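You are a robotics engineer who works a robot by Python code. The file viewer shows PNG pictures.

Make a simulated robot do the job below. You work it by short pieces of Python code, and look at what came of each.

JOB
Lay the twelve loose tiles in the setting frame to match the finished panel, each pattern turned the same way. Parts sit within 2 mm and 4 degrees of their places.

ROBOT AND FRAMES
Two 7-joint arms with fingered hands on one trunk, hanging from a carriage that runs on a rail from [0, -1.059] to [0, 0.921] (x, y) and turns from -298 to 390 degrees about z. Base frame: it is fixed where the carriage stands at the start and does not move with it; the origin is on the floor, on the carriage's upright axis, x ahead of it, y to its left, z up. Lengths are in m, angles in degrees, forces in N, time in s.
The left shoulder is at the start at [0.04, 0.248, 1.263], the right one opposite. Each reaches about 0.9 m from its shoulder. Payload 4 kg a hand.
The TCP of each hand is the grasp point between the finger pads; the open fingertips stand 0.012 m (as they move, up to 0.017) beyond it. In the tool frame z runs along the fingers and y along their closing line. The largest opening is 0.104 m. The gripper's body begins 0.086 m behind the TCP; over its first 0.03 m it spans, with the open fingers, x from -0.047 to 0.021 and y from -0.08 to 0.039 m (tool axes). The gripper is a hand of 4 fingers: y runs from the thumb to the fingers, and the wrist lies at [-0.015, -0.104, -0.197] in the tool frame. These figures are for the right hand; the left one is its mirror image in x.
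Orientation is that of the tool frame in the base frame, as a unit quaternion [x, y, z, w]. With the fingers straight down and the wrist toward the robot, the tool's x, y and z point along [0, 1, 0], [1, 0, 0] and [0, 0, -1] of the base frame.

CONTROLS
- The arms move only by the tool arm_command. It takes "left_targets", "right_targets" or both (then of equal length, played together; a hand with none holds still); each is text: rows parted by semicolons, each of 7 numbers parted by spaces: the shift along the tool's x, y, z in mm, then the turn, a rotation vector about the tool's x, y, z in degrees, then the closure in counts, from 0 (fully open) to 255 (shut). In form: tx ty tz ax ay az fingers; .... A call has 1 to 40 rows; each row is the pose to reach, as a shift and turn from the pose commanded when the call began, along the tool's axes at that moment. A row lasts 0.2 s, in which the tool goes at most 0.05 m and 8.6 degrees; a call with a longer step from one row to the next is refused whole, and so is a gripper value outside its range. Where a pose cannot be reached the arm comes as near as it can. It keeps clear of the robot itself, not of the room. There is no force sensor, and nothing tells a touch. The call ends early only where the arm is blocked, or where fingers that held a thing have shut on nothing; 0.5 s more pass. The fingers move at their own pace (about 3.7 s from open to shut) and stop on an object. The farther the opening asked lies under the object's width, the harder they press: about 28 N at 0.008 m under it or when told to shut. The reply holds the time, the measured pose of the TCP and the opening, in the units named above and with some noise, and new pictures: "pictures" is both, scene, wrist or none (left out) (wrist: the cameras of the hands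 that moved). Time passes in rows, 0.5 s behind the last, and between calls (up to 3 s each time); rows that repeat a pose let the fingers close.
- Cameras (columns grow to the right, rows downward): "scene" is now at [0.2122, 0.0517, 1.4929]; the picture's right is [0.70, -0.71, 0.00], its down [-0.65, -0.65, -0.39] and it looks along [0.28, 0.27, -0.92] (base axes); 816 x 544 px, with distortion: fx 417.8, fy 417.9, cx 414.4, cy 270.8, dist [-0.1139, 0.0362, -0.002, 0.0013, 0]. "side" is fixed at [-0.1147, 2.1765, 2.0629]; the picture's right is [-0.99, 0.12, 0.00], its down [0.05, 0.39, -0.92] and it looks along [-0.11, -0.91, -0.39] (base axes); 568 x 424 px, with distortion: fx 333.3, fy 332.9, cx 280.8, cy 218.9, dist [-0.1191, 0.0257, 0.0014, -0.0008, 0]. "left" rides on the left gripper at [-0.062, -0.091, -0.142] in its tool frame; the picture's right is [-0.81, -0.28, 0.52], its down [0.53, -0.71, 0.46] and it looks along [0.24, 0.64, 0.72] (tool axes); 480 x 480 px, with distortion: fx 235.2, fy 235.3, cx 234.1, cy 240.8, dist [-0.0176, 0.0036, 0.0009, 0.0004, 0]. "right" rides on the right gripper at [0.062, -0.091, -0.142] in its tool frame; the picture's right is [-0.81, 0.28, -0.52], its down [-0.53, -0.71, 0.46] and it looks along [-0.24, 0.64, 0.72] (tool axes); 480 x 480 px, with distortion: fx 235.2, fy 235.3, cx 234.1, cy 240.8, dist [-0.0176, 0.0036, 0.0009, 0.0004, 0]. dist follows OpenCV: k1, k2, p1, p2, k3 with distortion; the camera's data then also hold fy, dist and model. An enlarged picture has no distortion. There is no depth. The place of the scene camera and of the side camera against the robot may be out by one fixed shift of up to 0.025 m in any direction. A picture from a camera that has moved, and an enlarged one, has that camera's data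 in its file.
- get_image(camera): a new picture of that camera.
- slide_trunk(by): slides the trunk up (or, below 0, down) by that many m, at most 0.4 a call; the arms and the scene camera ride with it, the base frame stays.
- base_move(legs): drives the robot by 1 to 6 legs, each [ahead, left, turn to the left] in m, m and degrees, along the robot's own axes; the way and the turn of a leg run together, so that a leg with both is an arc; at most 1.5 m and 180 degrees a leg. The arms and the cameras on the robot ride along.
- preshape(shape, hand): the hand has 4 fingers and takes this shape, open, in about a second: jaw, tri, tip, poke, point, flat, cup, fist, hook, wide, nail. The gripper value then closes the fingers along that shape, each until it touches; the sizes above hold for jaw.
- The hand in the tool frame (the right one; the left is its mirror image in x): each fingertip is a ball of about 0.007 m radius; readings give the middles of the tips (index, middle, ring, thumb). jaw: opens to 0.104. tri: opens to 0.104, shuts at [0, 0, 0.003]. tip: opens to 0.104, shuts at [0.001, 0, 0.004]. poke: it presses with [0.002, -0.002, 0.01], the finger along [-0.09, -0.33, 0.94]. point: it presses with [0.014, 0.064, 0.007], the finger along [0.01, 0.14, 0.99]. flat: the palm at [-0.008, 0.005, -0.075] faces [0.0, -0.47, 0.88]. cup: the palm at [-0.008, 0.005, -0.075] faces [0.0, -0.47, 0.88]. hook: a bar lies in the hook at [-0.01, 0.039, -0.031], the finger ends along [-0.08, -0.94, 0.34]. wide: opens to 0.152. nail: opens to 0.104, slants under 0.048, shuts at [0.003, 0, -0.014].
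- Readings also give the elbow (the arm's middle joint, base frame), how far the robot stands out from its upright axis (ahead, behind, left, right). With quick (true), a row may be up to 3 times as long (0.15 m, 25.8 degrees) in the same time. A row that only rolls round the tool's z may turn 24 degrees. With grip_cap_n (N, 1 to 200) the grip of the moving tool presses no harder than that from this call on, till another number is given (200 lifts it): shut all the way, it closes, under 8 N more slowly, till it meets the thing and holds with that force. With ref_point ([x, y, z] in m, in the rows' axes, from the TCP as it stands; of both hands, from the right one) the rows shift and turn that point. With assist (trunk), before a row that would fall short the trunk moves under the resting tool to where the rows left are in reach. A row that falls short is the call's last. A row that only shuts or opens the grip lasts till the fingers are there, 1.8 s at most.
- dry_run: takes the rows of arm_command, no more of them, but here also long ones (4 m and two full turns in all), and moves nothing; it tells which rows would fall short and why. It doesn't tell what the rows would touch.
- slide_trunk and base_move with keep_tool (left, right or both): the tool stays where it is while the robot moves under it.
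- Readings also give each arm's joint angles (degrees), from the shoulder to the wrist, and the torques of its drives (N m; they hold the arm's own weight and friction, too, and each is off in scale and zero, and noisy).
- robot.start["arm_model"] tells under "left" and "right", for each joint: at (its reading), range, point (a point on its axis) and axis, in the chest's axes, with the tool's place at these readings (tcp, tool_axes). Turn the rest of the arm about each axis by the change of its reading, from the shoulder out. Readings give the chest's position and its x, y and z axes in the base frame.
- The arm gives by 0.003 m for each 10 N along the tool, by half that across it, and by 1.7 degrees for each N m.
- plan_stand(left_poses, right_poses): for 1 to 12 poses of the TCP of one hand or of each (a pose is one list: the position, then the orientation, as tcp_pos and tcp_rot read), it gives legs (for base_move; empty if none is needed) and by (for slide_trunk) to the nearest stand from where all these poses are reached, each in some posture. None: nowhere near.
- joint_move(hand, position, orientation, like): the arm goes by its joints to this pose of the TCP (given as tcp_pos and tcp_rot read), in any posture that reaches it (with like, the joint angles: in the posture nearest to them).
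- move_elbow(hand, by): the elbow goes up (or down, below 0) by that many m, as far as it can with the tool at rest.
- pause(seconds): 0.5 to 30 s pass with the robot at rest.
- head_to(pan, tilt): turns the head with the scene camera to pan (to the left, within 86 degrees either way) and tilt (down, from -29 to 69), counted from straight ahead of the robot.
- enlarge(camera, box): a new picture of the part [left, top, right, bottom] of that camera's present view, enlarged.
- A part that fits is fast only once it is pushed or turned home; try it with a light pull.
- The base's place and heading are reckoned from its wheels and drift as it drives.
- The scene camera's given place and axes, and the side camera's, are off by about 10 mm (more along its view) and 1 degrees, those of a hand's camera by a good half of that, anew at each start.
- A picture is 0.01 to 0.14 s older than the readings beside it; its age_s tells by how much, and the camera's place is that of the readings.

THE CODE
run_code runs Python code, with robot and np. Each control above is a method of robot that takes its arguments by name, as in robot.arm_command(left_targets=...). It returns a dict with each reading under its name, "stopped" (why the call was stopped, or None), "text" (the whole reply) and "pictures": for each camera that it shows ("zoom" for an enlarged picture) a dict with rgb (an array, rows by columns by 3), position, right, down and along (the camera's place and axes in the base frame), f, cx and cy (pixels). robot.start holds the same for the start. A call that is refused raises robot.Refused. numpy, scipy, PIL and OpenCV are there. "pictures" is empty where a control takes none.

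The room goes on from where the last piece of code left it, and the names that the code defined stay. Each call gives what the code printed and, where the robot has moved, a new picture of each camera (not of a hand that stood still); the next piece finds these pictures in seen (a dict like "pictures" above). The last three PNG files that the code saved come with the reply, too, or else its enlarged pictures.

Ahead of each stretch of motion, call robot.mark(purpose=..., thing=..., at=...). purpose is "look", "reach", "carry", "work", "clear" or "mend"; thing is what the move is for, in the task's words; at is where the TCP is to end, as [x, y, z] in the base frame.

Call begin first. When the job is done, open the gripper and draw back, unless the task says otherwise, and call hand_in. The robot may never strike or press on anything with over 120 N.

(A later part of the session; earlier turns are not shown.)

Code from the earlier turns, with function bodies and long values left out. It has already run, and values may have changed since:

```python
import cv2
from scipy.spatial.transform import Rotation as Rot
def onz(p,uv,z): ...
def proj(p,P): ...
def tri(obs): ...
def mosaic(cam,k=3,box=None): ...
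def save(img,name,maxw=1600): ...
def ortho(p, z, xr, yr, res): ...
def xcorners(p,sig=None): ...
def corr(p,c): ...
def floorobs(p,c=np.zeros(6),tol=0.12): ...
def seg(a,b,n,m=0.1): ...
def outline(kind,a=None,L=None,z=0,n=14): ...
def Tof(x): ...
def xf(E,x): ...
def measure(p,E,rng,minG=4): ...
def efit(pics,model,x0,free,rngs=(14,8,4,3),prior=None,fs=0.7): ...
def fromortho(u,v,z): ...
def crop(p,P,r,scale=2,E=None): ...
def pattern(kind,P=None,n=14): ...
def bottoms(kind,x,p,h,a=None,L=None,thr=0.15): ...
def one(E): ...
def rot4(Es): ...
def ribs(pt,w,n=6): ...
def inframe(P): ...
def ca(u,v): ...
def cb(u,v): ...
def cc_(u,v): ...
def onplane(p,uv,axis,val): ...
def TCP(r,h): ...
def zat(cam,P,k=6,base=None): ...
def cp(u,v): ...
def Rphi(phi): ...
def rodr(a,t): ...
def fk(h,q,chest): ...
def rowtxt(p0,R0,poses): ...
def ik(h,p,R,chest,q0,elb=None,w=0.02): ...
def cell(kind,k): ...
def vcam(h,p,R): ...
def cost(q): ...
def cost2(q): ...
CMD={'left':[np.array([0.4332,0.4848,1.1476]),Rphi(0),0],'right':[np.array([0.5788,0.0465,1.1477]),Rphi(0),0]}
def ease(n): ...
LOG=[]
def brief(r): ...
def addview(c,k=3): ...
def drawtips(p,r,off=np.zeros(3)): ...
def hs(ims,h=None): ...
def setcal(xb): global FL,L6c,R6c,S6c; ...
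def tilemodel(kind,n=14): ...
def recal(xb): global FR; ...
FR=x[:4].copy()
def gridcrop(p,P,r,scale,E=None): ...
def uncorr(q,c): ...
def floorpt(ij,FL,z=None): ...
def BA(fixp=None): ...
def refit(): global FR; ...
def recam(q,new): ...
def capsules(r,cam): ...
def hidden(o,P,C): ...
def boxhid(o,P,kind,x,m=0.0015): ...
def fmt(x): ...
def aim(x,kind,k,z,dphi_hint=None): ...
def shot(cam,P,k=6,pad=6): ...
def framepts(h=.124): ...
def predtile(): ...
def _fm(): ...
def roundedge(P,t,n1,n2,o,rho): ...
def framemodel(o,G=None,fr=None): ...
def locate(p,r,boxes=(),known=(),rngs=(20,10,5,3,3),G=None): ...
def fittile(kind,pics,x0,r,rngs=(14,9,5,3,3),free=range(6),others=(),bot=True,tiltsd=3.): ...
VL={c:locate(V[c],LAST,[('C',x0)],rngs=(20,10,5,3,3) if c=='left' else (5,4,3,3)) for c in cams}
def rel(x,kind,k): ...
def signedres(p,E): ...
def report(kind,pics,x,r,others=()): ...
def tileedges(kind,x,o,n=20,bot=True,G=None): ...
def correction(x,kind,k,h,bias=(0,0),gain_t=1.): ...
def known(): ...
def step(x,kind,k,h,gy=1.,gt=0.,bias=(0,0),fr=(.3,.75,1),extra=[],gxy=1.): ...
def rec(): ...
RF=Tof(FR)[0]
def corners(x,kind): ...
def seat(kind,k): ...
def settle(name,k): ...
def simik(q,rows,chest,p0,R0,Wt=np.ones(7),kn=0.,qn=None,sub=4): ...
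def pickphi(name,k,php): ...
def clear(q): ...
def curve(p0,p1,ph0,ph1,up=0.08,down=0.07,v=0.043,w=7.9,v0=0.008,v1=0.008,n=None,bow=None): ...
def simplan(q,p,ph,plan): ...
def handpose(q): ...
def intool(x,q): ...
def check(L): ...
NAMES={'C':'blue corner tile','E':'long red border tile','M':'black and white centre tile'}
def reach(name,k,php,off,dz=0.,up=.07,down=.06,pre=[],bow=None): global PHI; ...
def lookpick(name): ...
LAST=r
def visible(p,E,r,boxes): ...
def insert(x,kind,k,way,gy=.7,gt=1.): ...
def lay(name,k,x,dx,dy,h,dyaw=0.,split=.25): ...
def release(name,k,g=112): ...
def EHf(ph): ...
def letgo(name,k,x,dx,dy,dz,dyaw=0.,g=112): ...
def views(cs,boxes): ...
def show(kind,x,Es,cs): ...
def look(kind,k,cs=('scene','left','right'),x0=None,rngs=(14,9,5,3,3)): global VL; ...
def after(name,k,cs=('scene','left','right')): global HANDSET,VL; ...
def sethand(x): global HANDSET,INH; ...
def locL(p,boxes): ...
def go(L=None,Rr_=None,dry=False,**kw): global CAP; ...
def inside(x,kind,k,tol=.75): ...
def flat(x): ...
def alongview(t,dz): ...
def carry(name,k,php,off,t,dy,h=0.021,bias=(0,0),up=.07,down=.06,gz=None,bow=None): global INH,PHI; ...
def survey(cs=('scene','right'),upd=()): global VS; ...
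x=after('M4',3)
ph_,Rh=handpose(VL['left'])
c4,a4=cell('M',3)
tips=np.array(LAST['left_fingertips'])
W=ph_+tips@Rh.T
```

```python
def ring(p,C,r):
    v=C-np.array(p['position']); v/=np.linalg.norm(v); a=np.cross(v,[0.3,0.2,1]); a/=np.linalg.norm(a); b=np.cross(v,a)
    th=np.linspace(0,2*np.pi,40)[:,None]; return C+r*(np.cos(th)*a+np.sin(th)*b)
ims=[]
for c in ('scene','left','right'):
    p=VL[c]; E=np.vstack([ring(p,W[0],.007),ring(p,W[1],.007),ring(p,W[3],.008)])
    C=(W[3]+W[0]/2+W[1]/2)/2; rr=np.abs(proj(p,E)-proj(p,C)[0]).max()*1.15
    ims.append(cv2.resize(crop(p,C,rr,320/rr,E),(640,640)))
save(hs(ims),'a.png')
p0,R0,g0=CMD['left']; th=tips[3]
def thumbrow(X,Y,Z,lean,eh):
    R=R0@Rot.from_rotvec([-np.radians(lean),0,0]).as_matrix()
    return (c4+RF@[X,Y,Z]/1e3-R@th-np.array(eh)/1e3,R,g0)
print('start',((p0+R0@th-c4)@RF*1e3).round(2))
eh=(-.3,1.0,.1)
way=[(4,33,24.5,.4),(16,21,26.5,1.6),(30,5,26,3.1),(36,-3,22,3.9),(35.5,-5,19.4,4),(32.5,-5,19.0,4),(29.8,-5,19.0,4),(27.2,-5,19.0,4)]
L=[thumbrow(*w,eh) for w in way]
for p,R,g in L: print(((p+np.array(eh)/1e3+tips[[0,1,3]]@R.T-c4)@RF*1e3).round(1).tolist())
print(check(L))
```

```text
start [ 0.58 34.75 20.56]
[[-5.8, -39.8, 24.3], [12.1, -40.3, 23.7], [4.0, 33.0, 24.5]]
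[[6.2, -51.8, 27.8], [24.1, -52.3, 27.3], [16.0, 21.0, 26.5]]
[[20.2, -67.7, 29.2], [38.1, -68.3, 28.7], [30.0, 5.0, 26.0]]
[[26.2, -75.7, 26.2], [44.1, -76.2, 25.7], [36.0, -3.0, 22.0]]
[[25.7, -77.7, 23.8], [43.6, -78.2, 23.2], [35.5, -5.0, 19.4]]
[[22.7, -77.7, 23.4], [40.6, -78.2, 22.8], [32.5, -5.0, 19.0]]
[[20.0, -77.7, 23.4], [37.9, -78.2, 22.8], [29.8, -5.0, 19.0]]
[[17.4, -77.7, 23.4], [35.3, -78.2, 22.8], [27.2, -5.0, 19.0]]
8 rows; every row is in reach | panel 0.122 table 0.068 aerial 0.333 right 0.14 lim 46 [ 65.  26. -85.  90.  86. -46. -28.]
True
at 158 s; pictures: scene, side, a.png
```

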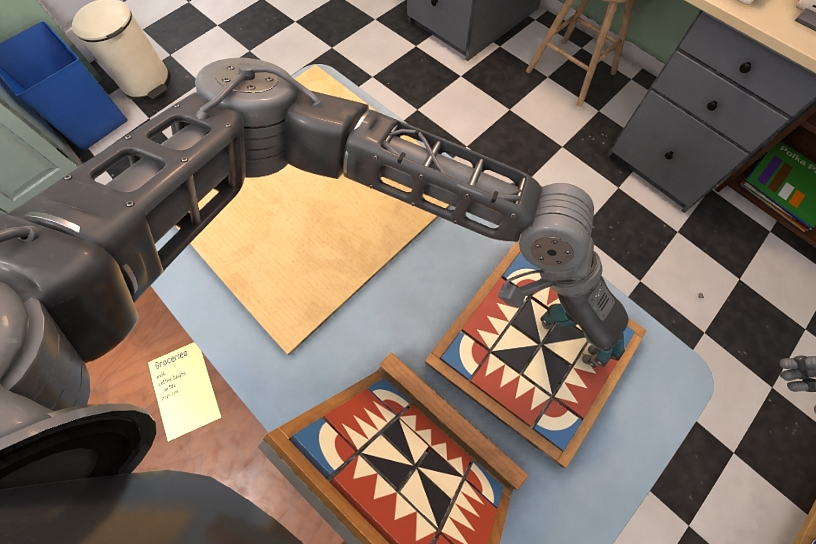

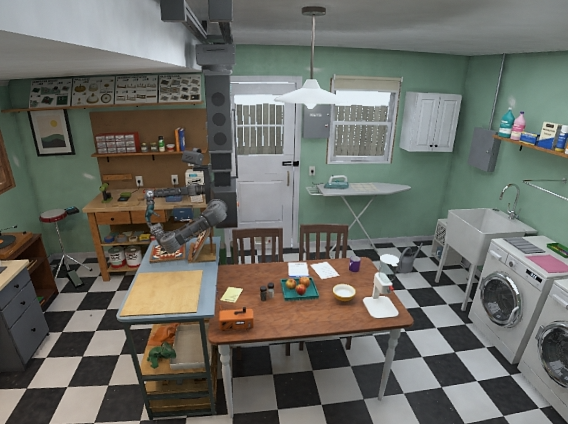

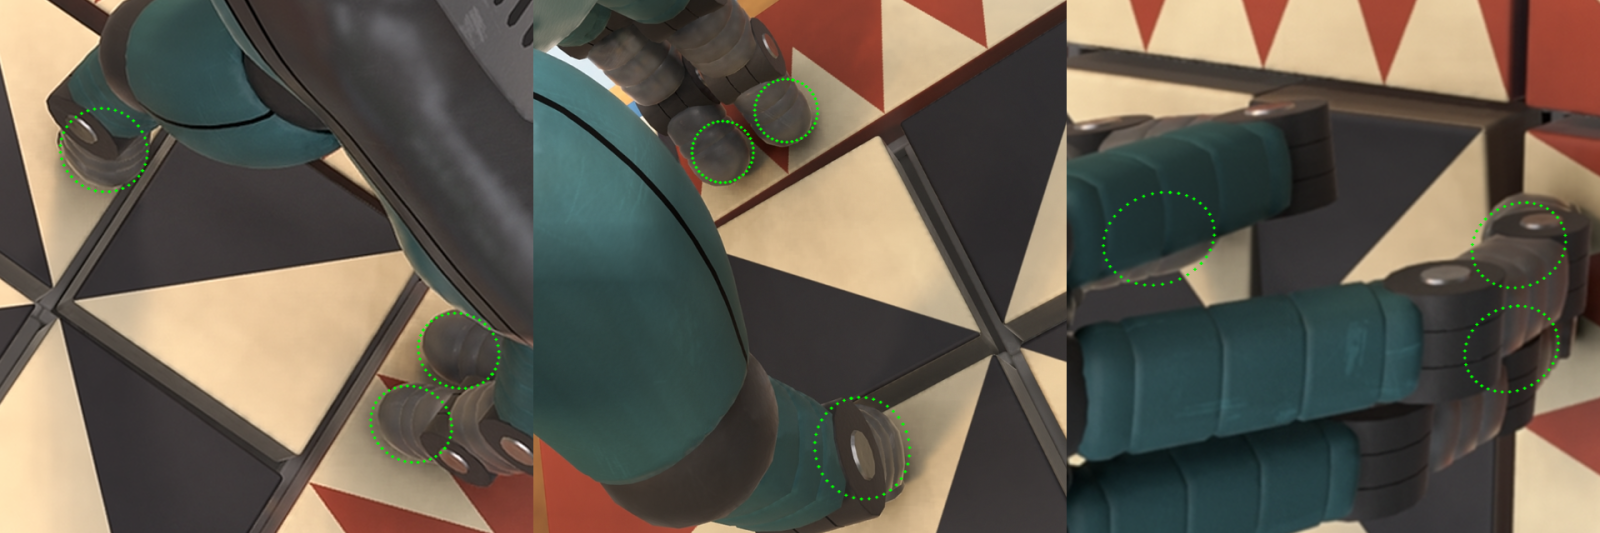

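```python
way=[(4,33,24.5,.4),(16,21,26.5,1.6),(30,5,26,3.1),(36,-3,22,3.9),(35.5,-5,19.2,4),(32.5,-5,18.7,4),(29.8,-5,18.7,4),(27.2,-5,18.7,4)]
L=[thumbrow(*w,eh) for w in way]
robot.mark(purpose='mend',thing=NAMES['M'],at=L[-1][0].tolist()); r=go(L)
x=after('M4',3); print(flat(x)); print((np.array(corners(x,'M'))-np.array(corners(seat('M',3),'M'))).round(2))
ph_,Rh=handpose(VL['left']); tips=np.array(LAST['left_fingertips']); W=ph_+tips@Rh.T
print('tips',((W-c4)@RF*1e3).round(2))
```

```text
t 159.9 stopped None tcp [0.491, -0.0616, 0.9017] cmd [ 0.4894 -0.0613  0.9006] rot err [ 0.36 -0.11 -0.04] w 0.0581
  tips [[-0.0089, 0.0358, 0.0037], [0.009, 0.0361, 0.0041], [0.0256, -0.0068, -0.0555], [0.0008, -0.0367, 0.0034]] 
  q [66.1, 25.6, -85.9, 90.1, 86.2, -45.9, -27.2] elbow [0.321, 0.3613, 1.1398] chest [-0.0004, -0.0001, 1.2611]
M4 RESTS off [ 0.52  0.38 11.96] yaw 1.12 tilt [-0.35 -4.76] (0.19, 176, 199)
False
[[ 1.29 -0.21 -0.46]
 [ 1.11  0.78  3.69]
 [ 2.25 -0.2  -0.07]
 [ 2.07  0.79  4.08]]
tips [[ 19.35 -77.3   24.62]
 [ 37.24 -77.81  24.2 ]
 [ 54.46 -31.11  80.69]
 [ 29.78  -5.05  19.94]]
at 160 s; pictures: scene, left, side, a.png
```

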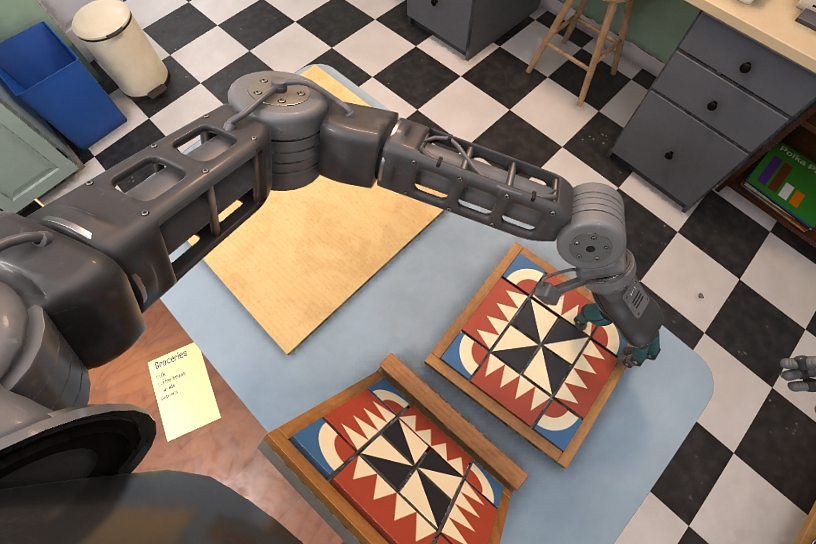

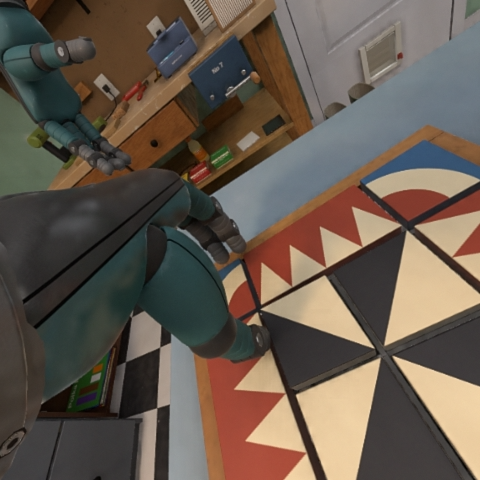

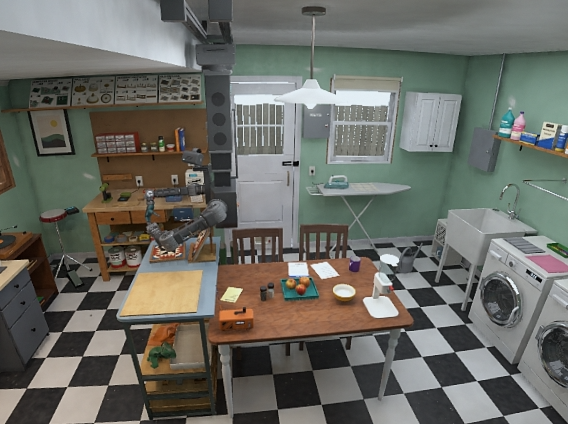

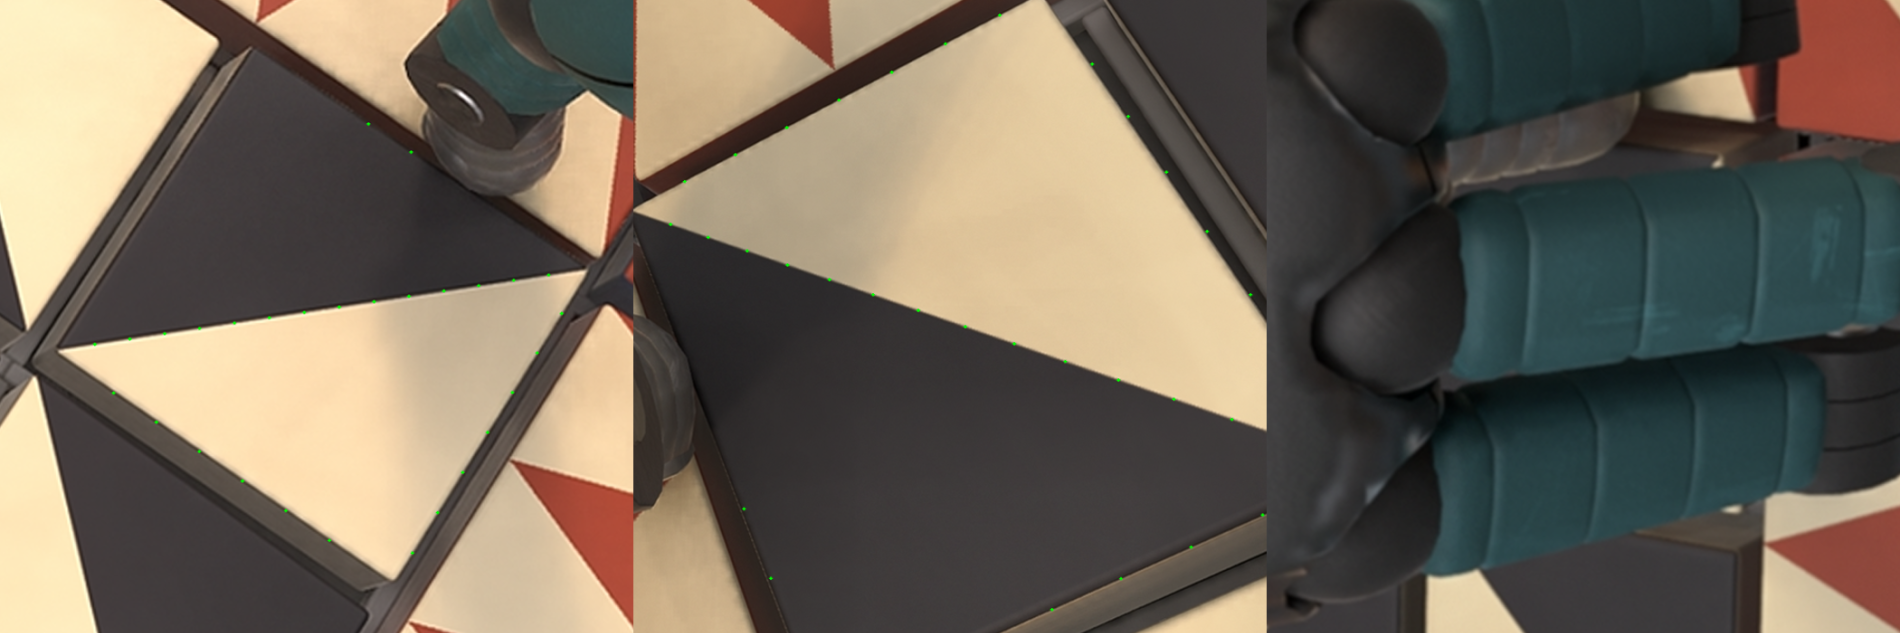

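```python
print([k for k in LAST.keys()])
print(type(LOG[-1]), len(LOG))
for e in LOG[-7:]:
    rr=e if isinstance(e,dict) else [u for u in e if isinstance(u,dict)][0]
    print({k:rr[k] for k in rr if 'torque' in k and 'left' in k}, rr.get('left_joint angles'), rr.get('chest position'), rr.get('left_tcp_pos'), rr.get('left_fingertips')[3])
print(LAST['text'])
survey()
P=c4+np.array([[sx*.045,sy*.045,.012] for sx in(-1,1) for sy in (-1,1)])@RF.T
a=shot('scene',P); b=shot('left',P); c_=shot('right',P)
save(a['rgb'],'a.png'); save(b['rgb'],'b.png'); save(c_['rgb'],'c.png')
```

```text
['stopped', 'text', 'clock', 'left_tcp_pos', 'left_tcp_rot', 'left_grip_width', 'left_shape', 'left_fingertips', 'left_joint angles', 'left_joint torques', 'left_elbow', 'right_tcp_pos', 'right_tcp_rot', 'right_grip_width', 'right_shape', 'right_fingertips', 'right_joint angles', 'right_joint torques', 'right_elbow', "left joints allow a turn about the tool's z of", 'trunk travel left (down, up)', 'robot x, y, heading', 'stands out', 'chest position', 'chest axes', 'head pan, tilt', 'pictures']
<class 'tuple'> 73
{'left_joint torques': [-1.95, 3.85, 7.43, 1.76, 0.07, 0.32, 0.16]} [69.8, 126.0, -113.3, 127.7, 116.2, -23.7, -62.1] [-0.001, 0.0001, 1.2637] [0.23, 0.4657, 0.8873] [-0.0001, -0.0415, 0.003]
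{'left_joint torques': [-1.36, 3.67, 6.63, 1.79, 0.14, 0.24, 0.19]} [69.7, 125.7, -113.8, 127.5, 116.0, -22.9, -61.8] [-0.001, 0.0001, 1.2637] [0.2305, 0.4661, 0.8841] [0.0001, -0.032, 0.0024]
{'left_joint torques': [15.67, -0.02, 10.23, 3.31, 0.2, 0.74, 0.16]} [67.2, 32.7, -87.4, 101.2, 79.9, -48.5, -18.2] [-0.0011, 0.0001, 1.2638] [0.4581, -0.0217, 0.909] [-0.0016, -0.0324, 0.0028]
{'left_joint torques': [16.23, -0.34, 9.82, 3.13, 0.13, 0.53, 0.18]} [66.2, 32.0, -87.4, 99.6, 81.7, -48.2, -21.8] [-0.001, 0.0, 1.2638] [0.4564, -0.0257, 0.8997] [-0.0016, -0.0324, 0.0028]
{'left_joint torques': [15.85, 0.2, 9.52, 2.86, 0.03, 0.51, 0.11]} [66.2, 32.0, -87.4, 99.5, 81.8, -48.2, -22.0] [-0.001, 0.0001, 1.2638] [0.4576, -0.0241, 0.8999] [-0.0016, -0.0324, 0.0028]
{'left_joint torques': [15.51, -0.33, 9.33, 3.26, 0.14, 0.59, 0.13]} [66.2, 32.2, -87.3, 99.6, 81.4, -48.1, -21.4] [-0.001, 0.0001, 1.2638] [0.4587, -0.0239, 0.9001] [0.0001, -0.0371, 0.0026]
{'left_joint torques': [14.63, -0.49, 8.55, 3.27, 0.34, 0.41, 0.16]} [66.1, 25.6, -85.9, 90.1, 86.2, -45.9, -27.2] [-0.0004, -0.0001, 1.2611] [0.491, -0.0616, 0.9017] [0.0008, -0.0367, 0.0034]
clock: 159.9
left_tcp_pos: [0.491, -0.0616, 0.9017]
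left_tcp_rot: [0.998, 0.05, -0.001, 0.034]
left_grip_width: 0.0581
left_shape: tri
left_fingertips: [[-0.0089, 0.0358, 0.0037], [0.009, 0.0361, 0.0041], [0.0256, -0.0068, -0.0555], [0.0008, -0.0367, 0.0034]]
left_joint angles: [66.1, 25.6, -85.9, 90.1, 86.2, -45.9, -27.2]
left_joint torques: [14.63, -0.49, 8.55, 3.27, 0.34, 0.41, 0.16]
left_elbow: [0.321, 0.3613, 1.1398]
right_tcp_pos: [0.5645, -0.2609, 1.0116]
right_tcp_rot: [0.703, 0.54, -0.078, -0.457]
right_grip_width: 0.1037
right_shape: jaw
right_fingertips: [[0.006, 0.0581, 0.0033], [-0.0118, 0.0592, 0.003], [-0.0275, 0.0591, 0.0002], [0.001, -0.0585, 0.0028]]
right_joint angles: [67.6, 48.3, -64.8, 71.4, -80.1, 87.7, -137.2]
right_joint torques: [18.98, 4.32, 9.61, -0.58, 0.6, -0.08, -0.12]
right_elbow: [0.2665, -0.4719, 1.1819]
left joints allow a turn about the tool's z of: [140.0, -190.0]
trunk travel left (down, up): [-0.545, 0.218]
robot x, y, heading: [-0.0009, -0.0003, 0.2]
stands out: [0.656, 0.094, 0.429, 0.547]
chest position: [-0.0004, -0.0001, 1.2611]
chest axes: [[1.0, 0.0, 0.0003], [0.0, 1.0, 0.0001], [-0.0003, -0.0001, 1.0]]
head pan, tilt: [44.8, 67.2]
   scene rot [-0.06  0.04  0.02] shift [-0.62  0.37  0.4 ] med 0.25 in 597/608
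   right rot [-0.03  0.05  0.02] shift [-0.16 -0.51 -0.05] med 0.22 in 422/440
C1 off [ 0.28  0.37 10.19] yaw -0.04 tilt [-0.53 -0.15] (0.26, 120, 123)
C2 off [-0.07 -0.   10.18] yaw 0.56 tilt [-0.25  0.32] (0.18, 164, 165)
C3 off [ 0.6  -0.11 10.12] yaw 0.09 tilt [-0.15 -0.06] (0.22, 245, 245)
C4 off [ 0.3   0.32 10.17] yaw -0.35 tilt [-0.14 -0.09] (0.18, 245, 245)
E3 off [0.34 0.4  9.98] yaw -0.06 tilt [-0.21  0.31] (0.11, 157, 157)
E2 off [ 0.59 -0.56  9.97] yaw 0.12 tilt [ 0.15 -0.09] (0.14, 49, 55)
E1 off [ 0.29  0.36 10.02] yaw 0.08 tilt [0.17 0.06] (0.14, 220, 220)
E4 off [ 0.47  0.58 10.1 ] yaw -0.02 tilt [-0.01 -0.06] (0.11, 265, 265)
M2 off [-0.33  0.6  10.3 ] yaw -0.08 tilt [-0.8 -0.2] (0.24, 142, 142)
M1 off [-0.12 -0.4  10.72] yaw 0.97 tilt [ 2.38 -3.05] (0.16, 56, 56)
M3 off [ 0.44  0.27 10.04] yaw -0.10 tilt [-0.03  0.24] (0.21, 162, 186)
M4 off [ 2.29 -0.45  7.92] yaw 1.07 tilt [-0.16 -4.74] (0.03, 90, 91)
at 160 s; pictures: a.png, b.png, c.png
```

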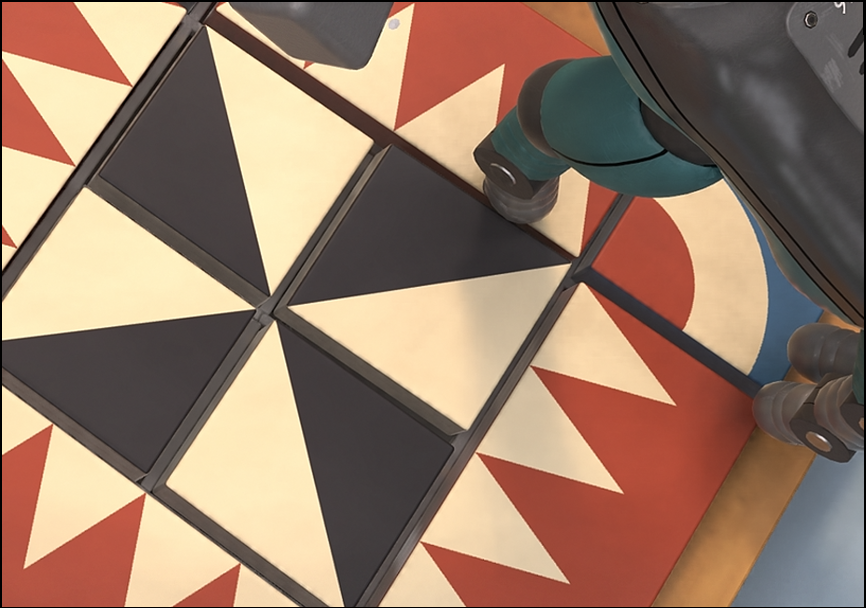

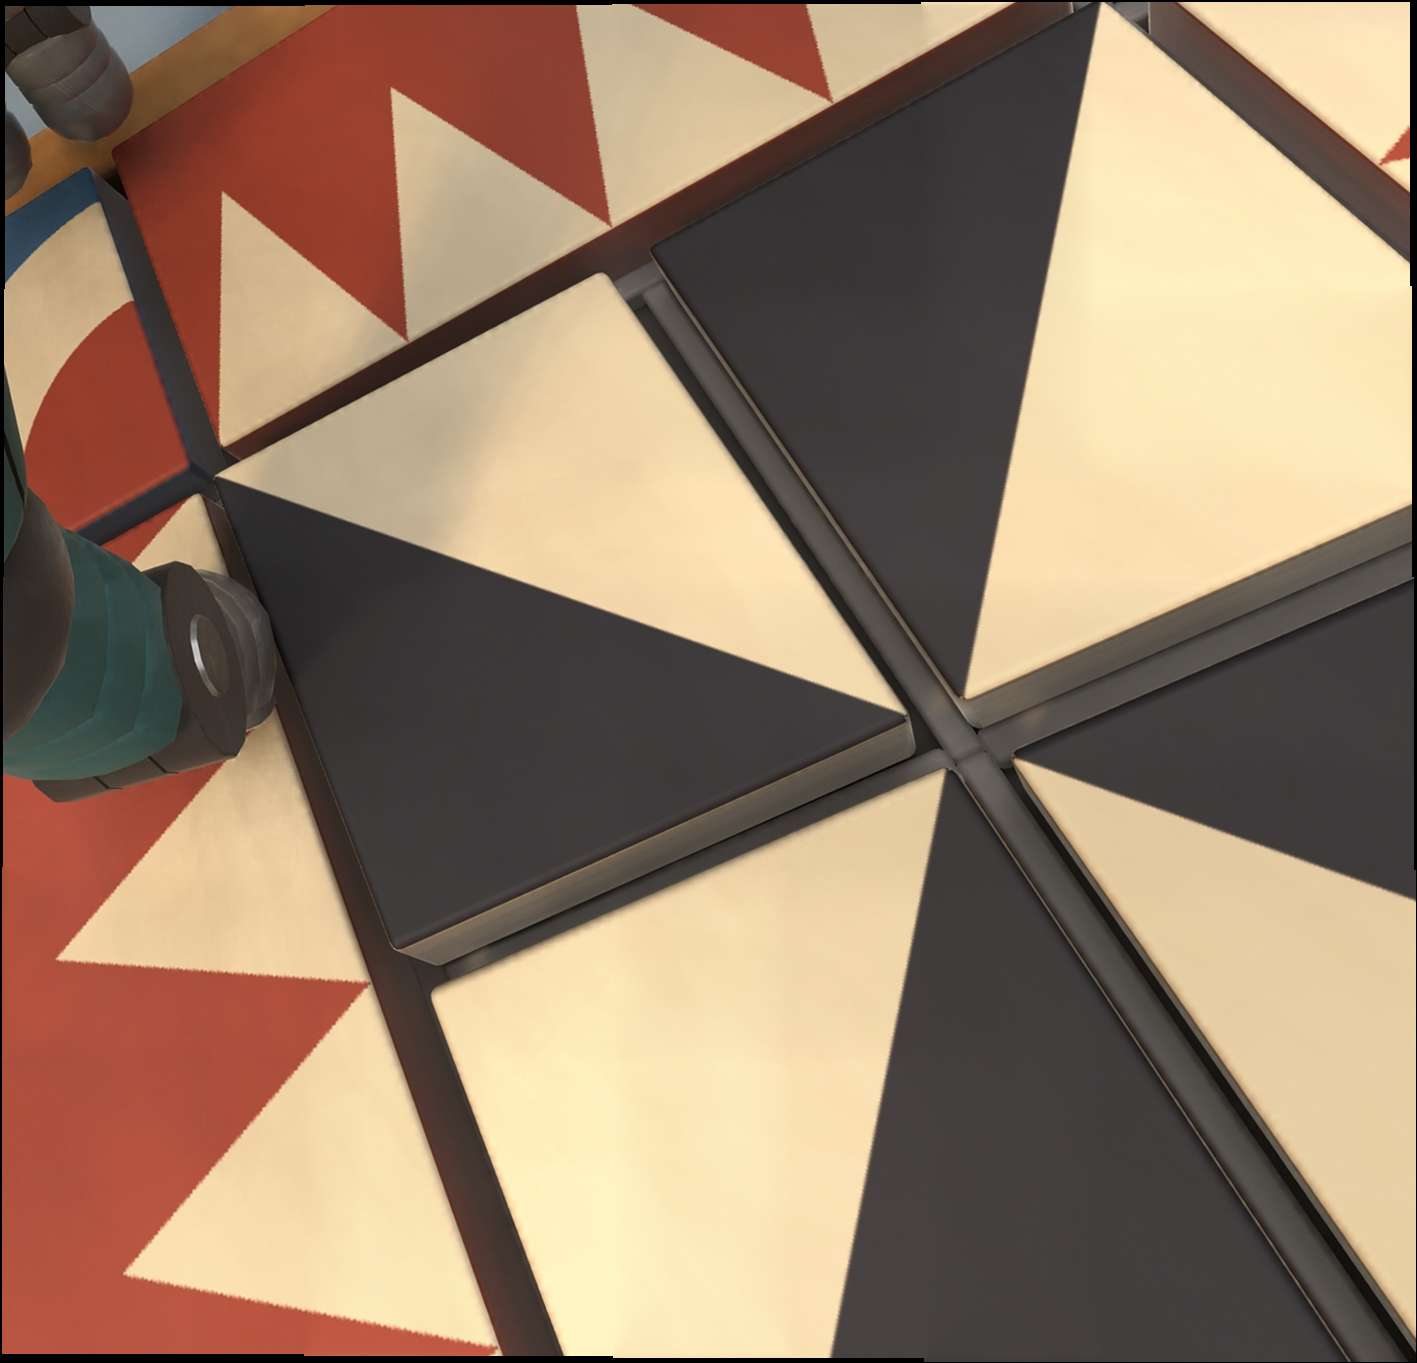

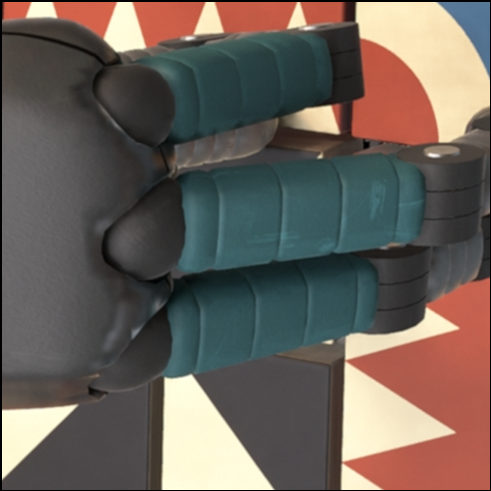

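```python
AM=robot.start['arm_model']['left']; print(AM if len(str(AM))<2500 else str(AM)[:2500])
RD=[[u for u in e if isinstance(u,dict)][0] for e in LOG]
print([ (r_['clock'],r_['chest position'][2]) for r_ in RD])
```

```text
{'at': [-11.15, 66.12, 40.19, 120.05, 71.26, -89.05, 13.39], 'range': [[-66.0, 170.0], [-23.0, 147.0], [-147.0, 147.0], [2.0, 144.0], [-164.0, 164.0], [-115.0, 115.0], [-172.0, 172.0]], 'point': [[0.04, 0.1765, 0.0], [0.04, 0.2483, 0.0], [0.0324, 0.3373, -0.0386], [0.0412, 0.553, -0.1156], [0.1409, 0.5553, -0.0552], [0.3289, 0.4999, 0.0816], [0.362, 0.4999, 0.0377]], 'axis': [[0.0, -1.0, 0.0], [0.9811, 0.0, -0.1934], [0.0783, -0.9144, 0.3972], [0.498, -0.3093, -0.8101], [-0.7867, 0.2318, -0.5721], [-0.1854, -0.9727, -0.1392], [-0.6018, 0.0004, 0.7986]], 'slides': [False, False, False, False, False, False, False], 'tcp': [0.4334, 0.4848, -0.1157], 'tool_axes': [[0.0004, 1.0, -0.0002], [1.0, -0.0004, 0.0], [0.0, -0.0002, -1.0]]}
[(4.6, 1.263), (7.1, 1.2629), (10.7, 1.263), (11.4, 1.2629), (12.4, 1.263), (13.1, 1.2629), (13.7, 1.263), (15.2, 1.263), (18.1, 1.263), (21.8, 1.2609), (24.2, 1.2626), (25.2, 1.2627), (25.7, 1.2627), (27.0, 1.2627), (31.1, 1.2623), (32.9, 1.2623), (37.0, 1.263), (37.8, 1.263), (38.5, 1.263), (39.9, 1.263), (43.9, 1.2641), (45.6, 1.2641), (50.5, 1.2634), (51.4, 1.2634), (52.9, 1.2634), (58.1, 1.2637), (60.2, 1.2637), (64.9, 1.2633), (65.9, 1.2633), (66.5, 1.2633), (67.7, 1.2633), (71.5, 1.2615), (73.6, 1.2614), (78.7, 1.2616), (79.7, 1.2616), (80.5, 1.2616), (81.8, 1.2616), (86.5, 1.2635), (88.3, 1.2635), (93.4, 1.2624), (94.2, 1.2624), (95.7, 1.2624), (99.5, 1.2625), (101.4, 1.2624), (105.5, 1.2629), (106.4, 1.2629), (106.9, 1.2629), (108.4, 1.2629), (112.5, 1.2628), (114.5, 1.2628), (117.4, 1.2635), (118.3, 1.2635), (118.8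, 1.2635), (119.3, 1.2635), (120.8, 1.2635), (124.7, 1.2643), (126.4, 1.2643), (130.1, 1.2621), (131.0, 1.2621), (132.1, 1.2621), (135.4, 1.2625), (137.1, 1.2625), (140.7, 1.2626), (141.5, 1.2626), (142.0, 1.2626), (143.5, 1.2637), (148.6, 1.2637), (150.3, 1.2637), (154.5, 1.2638), (155.8, 1.2638), (156.4, 1.2638), (157.8, 1.2638), (159.9, 1.2611)]
at 160 s; pictures: none, as the robot has not moved
```

```python
def chain(q):
    Rr=np.eye(3); tt=np.zeros(3); P_=[];A_=[];Rs=[]
    for j in range(7):
        p=Rr@np.array(AM['point'][j])+tt; a=Rr@np.array(AM['axis'][j]); D=Rot.from_rotvec(a*np.radians(q[j]-AM['at'][j])).as_matrix()
        Rr=D@Rr; tt=D@(tt-p)+p; P_.append(p);A_.append(a);Rs.append(Rr)
    return np.array(P_),np.array(A_),Rs,Rr@np.array(AM['tcp'])+tt
def regr(q):
    P_,A_,Rs,tc=chain(q); Y=np.zeros((7,21))
    for j in range(7):
        for i in range(j,7): Y[j,3*i:3*i+3]=np.cross([0,0,1],A_[j])@Rs[i]
    return Y
Ys=np.array([regr(r_['left_joint angles']) for r_ in RD]); Ts=np.array([r_['left_joint torques'] for r_ in RD])
from scipy.optimize import least_squares
sg=np.array([.45,.4,.4,.25,.08,.1,.04])
def resid(u,sl=slice(0,-1)): return (Ys[sl]@u[:21])*(1+u[21:28])+u[28:35]-Ts[sl]
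s_=least_squares(lambda u:np.r_[(resid(u)/sg).ravel(),u[:21]/30,u[21:28]/.04,u[28:35]/1.],np.zeros(35),loss='soft_l1')
Rz=-resid(s_.x,slice(None)); sd=Rz[:-1].std(0); print('sd',sd.round(2)); print(Rz[-5:].round(2))
P_,A_,Rs,tc=chain(LAST['left_joint angles']); cp=tc+Rh@(tips[3]+[0,0,.006])
J=np.cross(A_,cp-P_); F=np.linalg.lstsq(J/sd[:,None],Rz[-1]/sd,rcond=None)[0]; C=np.linalg.inv((J/sd[:,None]).T@(J/sd[:,None]))
print('force by hand on tile (frame axes)',(F@RF).round(2),'+-',np.sqrt(np.diag(C)).round(2))
```

```text
sd [0.4  0.42 0.41 0.35 0.07 0.09 0.05]
[[ 0.16  0.05  0.48  0.18  0.11  0.09  0.02]
 [ 0.71 -0.22  0.14 -0.11 -0.01 -0.1   0.03]
 [ 0.32  0.31 -0.16 -0.38 -0.11 -0.12 -0.04]
 [-0.02 -0.24 -0.36  0.03  0.01 -0.05 -0.01]
 [-1.92  0.2  -1.27 -0.02  0.13 -0.31  0.01]]
force by hand on tile (frame axes) [-1.16  0.07 -2.82] +- [0.3  0.48 0.71]
at 160 s; pictures: none, as the robot has not moved
```

```python
L=[thumbrow(*w,eh) for w in [(25.2,-5,19.1,4),(22.7,-5,19.2,4),(20.3,-5,19.2,4)]]
robot.mark(purpose='mend',thing=NAMES['M'],at=L[-1][0].tolist()); r=go(L)
x=after('M4',3); print(flat(x)); print((np.array(corners(x,'M'))-np.array(corners(seat('M',3),'M'))).round(2))
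ph_,Rh=handpose(VL['left']); tips=np.array(LAST['left_fingertips']); W=ph_+tips@Rh.T
print('tips',((W-c4)@RF*1e3).round(2))
def force():
    u=s_.x; z=np.array(LAST['left_joint torques'])-((regr(LAST['left_joint angles'])@u[:21])*(1+u[21:28])+u[28:35])
    P_,A_,Rs,tc=chain(LAST['left_joint angles']); J=np.cross(A_,tc+Rh@(tips[3]+[0,0,.006])-P_)
    return (np.linalg.lstsq(J/sd[:,None],z/sd,rcond=None)[0]@RF).round(2)
print(force())
```

```text
t 161.0 stopped None tcp [0.4861, -0.0619, 0.903] cmd [ 0.4825 -0.0621  0.9011] rot err [-0.09 -0.25 -0.26] w 0.0578
  tips [[-0.0089, 0.0358, 0.0037], [0.009, 0.0361, 0.0041], [0.0256, -0.0068, -0.0555], [0.0028, -0.0365, 0.0017]] 
  q [65.9, 26.1, -86.0, 91.3, 85.8, -45.6, -26.8] elbow [0.3202, 0.3645, 1.1435] chest [-0.0002, -0.0002, 1.2611]
Traceback (most recent call last):
  File "code27", line 45, in locate
    q=corr(p,c); E=framemodel(q['position']); v=visible(q,E,r,list(boxes)+list(known)); idx=np.nonzero(v)[0]; E=E[v]
                                                ~~~~~~~^^^^^^^^^^^^^^^^^^^^^^^^^^^^^^^
  File "code41", line 8, in visible
    else: v&=~hidden(p['position'],E[:,:3],capsules(r,p.get('cam')))
                                           ~~~~~~~~^^^^^^^^^^^^^^^^
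  File "code25", line 11, in capsules
    _,_,pts,_=fk('left',r['left_joint angles'],r['chest position']); C+=[(pts[5],pts[3],.058),(pts[3],pts[1],.065)]
              ~~^^^^^^^^^^^^^^^^^^^^^^^^^^^^^^^^^^^^^^^^^^^^^^^^^^^
  File "code12", line 18, in fk
    m=AM[h]; R=np.eye(3); t=np.array(chest,float); pts=[];ax=[]
      ~~^^^
KeyError: 'left'
at 161 s; pictures: scene, left, side, 3461_zoom.png, 3462_zoom.png, 3463_zoom.png
```

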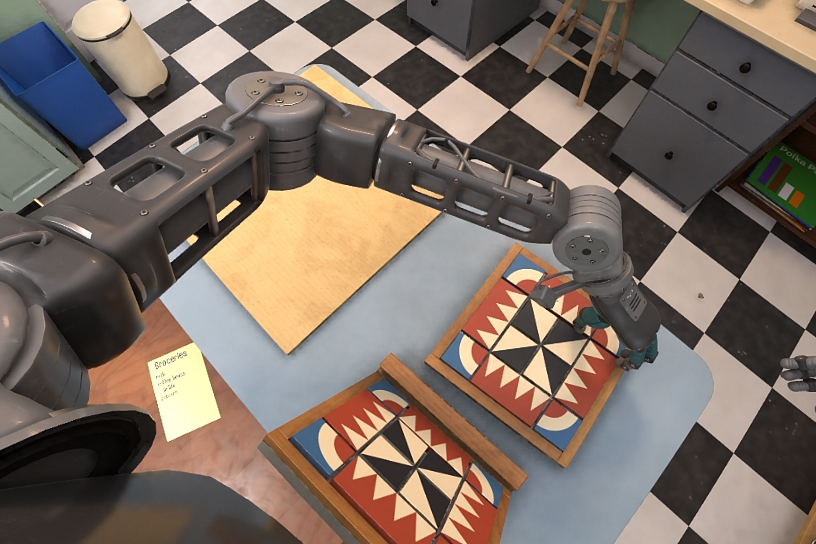

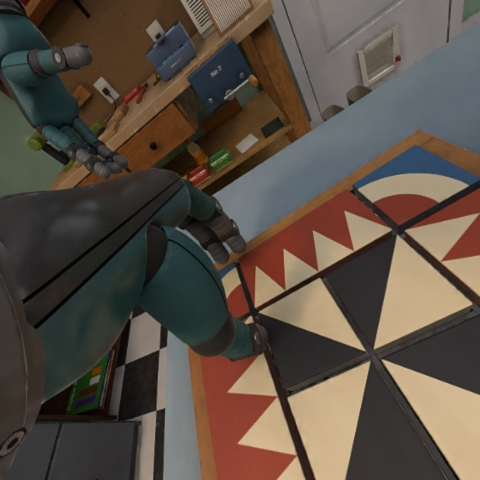

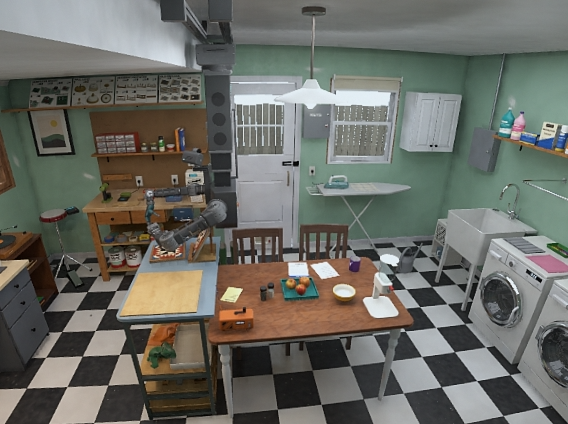

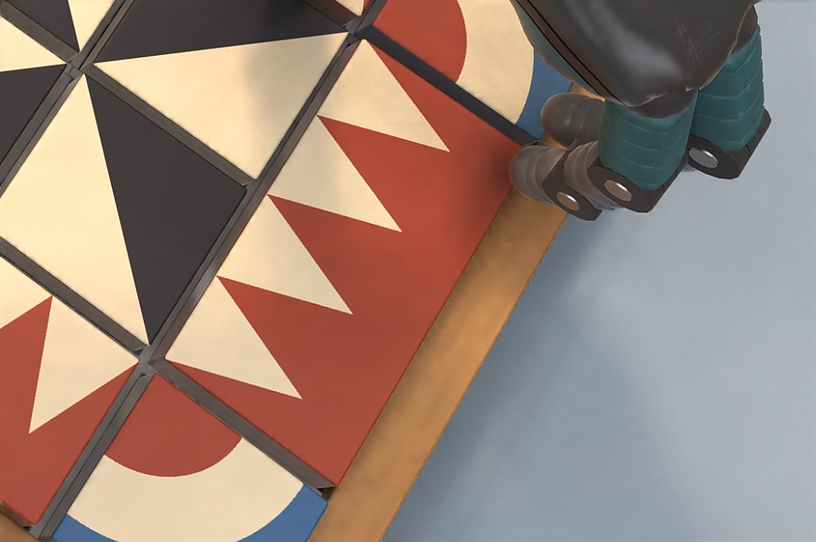

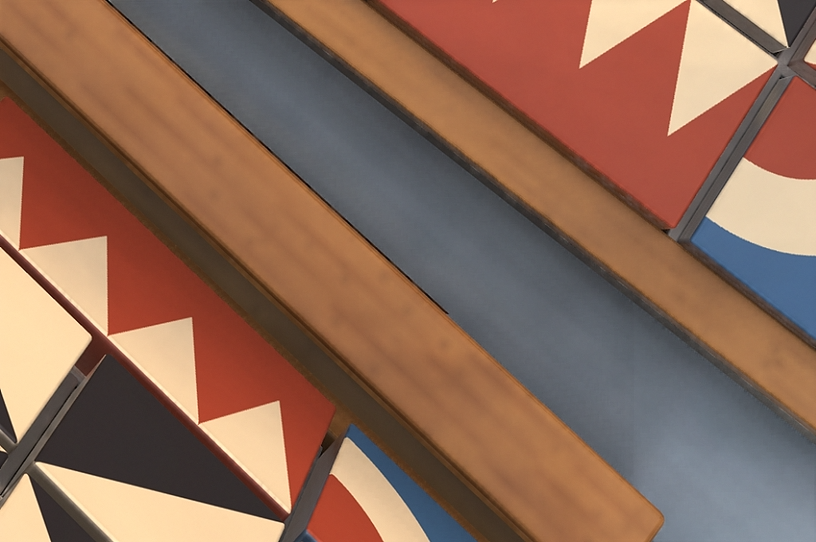

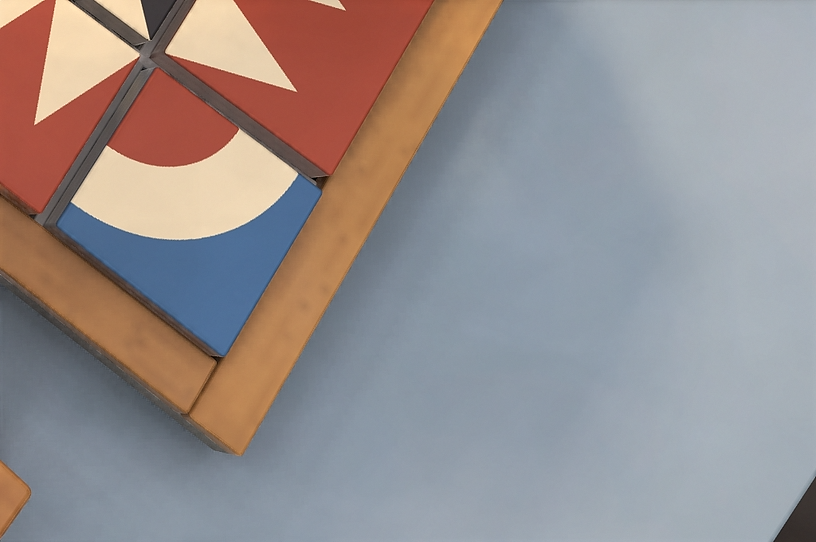

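```python
AM=robot.start['arm_model']; AML=AM['left']
def chain(q):
    Rr=np.eye(3); tt=np.zeros(3); P_=[];A_=[];Rs=[]
    for j in range(7):
        p=Rr@np.array(AML['point'][j])+tt; a=Rr@np.array(AML['axis'][j]); D=Rot.from_rotvec(a*np.radians(q[j]-AML['at'][j])).as_matrix()
        Rr=D@Rr; tt=D@(tt-p)+p; P_.append(p);A_.append(a);Rs.append(Rr)
    return np.array(P_),np.array(A_),Rs,Rr@np.array(AML['tcp'])+tt
import dis,types
def gl(co):
    s={i.argval for i in dis.get_instructions(co) if i.opname=='LOAD_GLOBAL'}
    for k in co.co_consts:
        if isinstance(k,types.CodeType): s|=gl(k)
    return s
new=set('W P a b C F J Rz cp tc th E ring chain sd sg Ts Ys RD tips eh way c_ s_ P_ A_ Rs Rh ph_ c4 a4 p0 R0 g0 R p g L ims rr e n f c resid regr'.split())
for n_,f_ in list(globals().items()):
    if isinstance(f_,types.FunctionType) and f_.__globals__ is globals() and gl(f_.__code__)&new: print(n_,gl(f_.__code__)&new)
UG=s_.x.copy(); SDG=sd.copy()
def force():
    u=UG; z=np.array(LAST['left_joint torques'])-((regr(LAST['left_joint angles'])@u[:21])*(1+u[21:28])+u[28:35])
    P_,A_,Rs,tc=chain(LAST['left_joint angles']); J=np.cross(A_,tc+Rh@(tips[3]+[0,0,.006])-P_)
    return (np.linalg.lstsq(J/SDG[:,None],z/SDG,rcond=None)[0]@RF).round(2)
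x=after('M4',3); print(flat(x)); print((np.array(corners(x,'M'))-np.array(corners(seat('M',3),'M'))).round(2))
for c in VL: print(VL[c]['_q'])
ph_,Rh=handpose(VL['left']); tips=np.array(LAST['left_fingertips']); W=ph_+tips@Rh.T
print('tips',((W-c4)@RF*1e3).round(2)); print(force())
```

```text
res {'W'}
thumbrow {'R0', 'c4', 'th', 'g0'}
regr {'chain'}
resid {'Ys', 'Ts'}
M4 RESTS off [-0.67 -0.02 10.16] yaw -0.07 tilt [-0.3   0.24] (0.19, 178, 178)
True
[[-0.7  -0.06 -0.06]
 [-0.7  -0.13 -0.27]
 [-0.76 -0.06  0.2 ]
 [-0.76 -0.13 -0.01]]
scene rot [-0.13  0.05  0.05] shift [-0.17  0.99  0.38] med 0.25 in 552/558
left rot [0.09 0.13 0.04] shift [0.23 0.04 0.19] med 0.40 in 325/358
right rot [-0.04  0.04  0.01] shift [-0.15 -0.49 -0.24] med 0.23 in 420/438
tips [[ 13.66 -76.93  25.03]
 [ 31.55 -77.53  24.58]
 [ 49.1  -30.63  80.8 ]
 [ 26.46  -4.87  21.66]]
[-4.27  0.71 -1.31]
at 161 s; pictures: a.png
```

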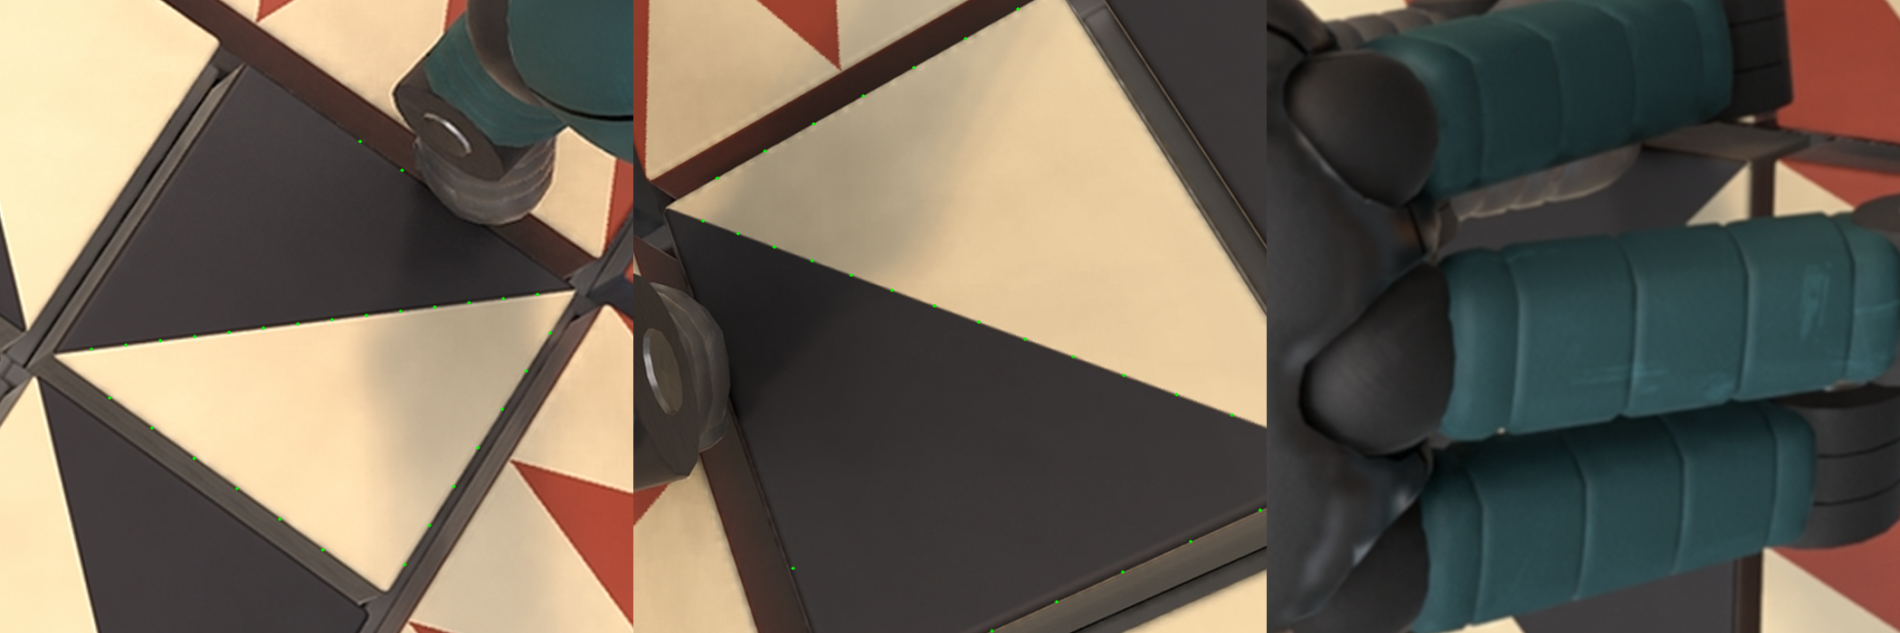

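```python
rr_=robot.get_image(camera='left'); print(rr_['text'][:900])
print('hand',((ph_-CMD['left'][0])@RF*1e3).round(2))
PP=c4+np.array([[.026+sx*.03,-.005+sy*.03,.015] for sx in(-1,1) for sy in (-1,1)])@RF.T
ims=[]
for c in ('scene','left','right'):
    p=VL[c]; E=ring(p,W[3],.008); rr=np.abs(proj(p,E)-proj(p,W[3])[0]).max()*4
    ims.append(cv2.resize(crop(p,W[3],rr,320/rr,E),(640,640)))
save(hs(ims),'a.png')
save(shot('left',c4+np.array([[sx*.045,sy*.045,.012] for sx in(-1,1) for sy in (-1,1)])@RF.T)['rgb'],'b.png')
```

```text
taken
hand [3.09 1.74 1.62]
at 161 s; pictures: a.png, b.png
```

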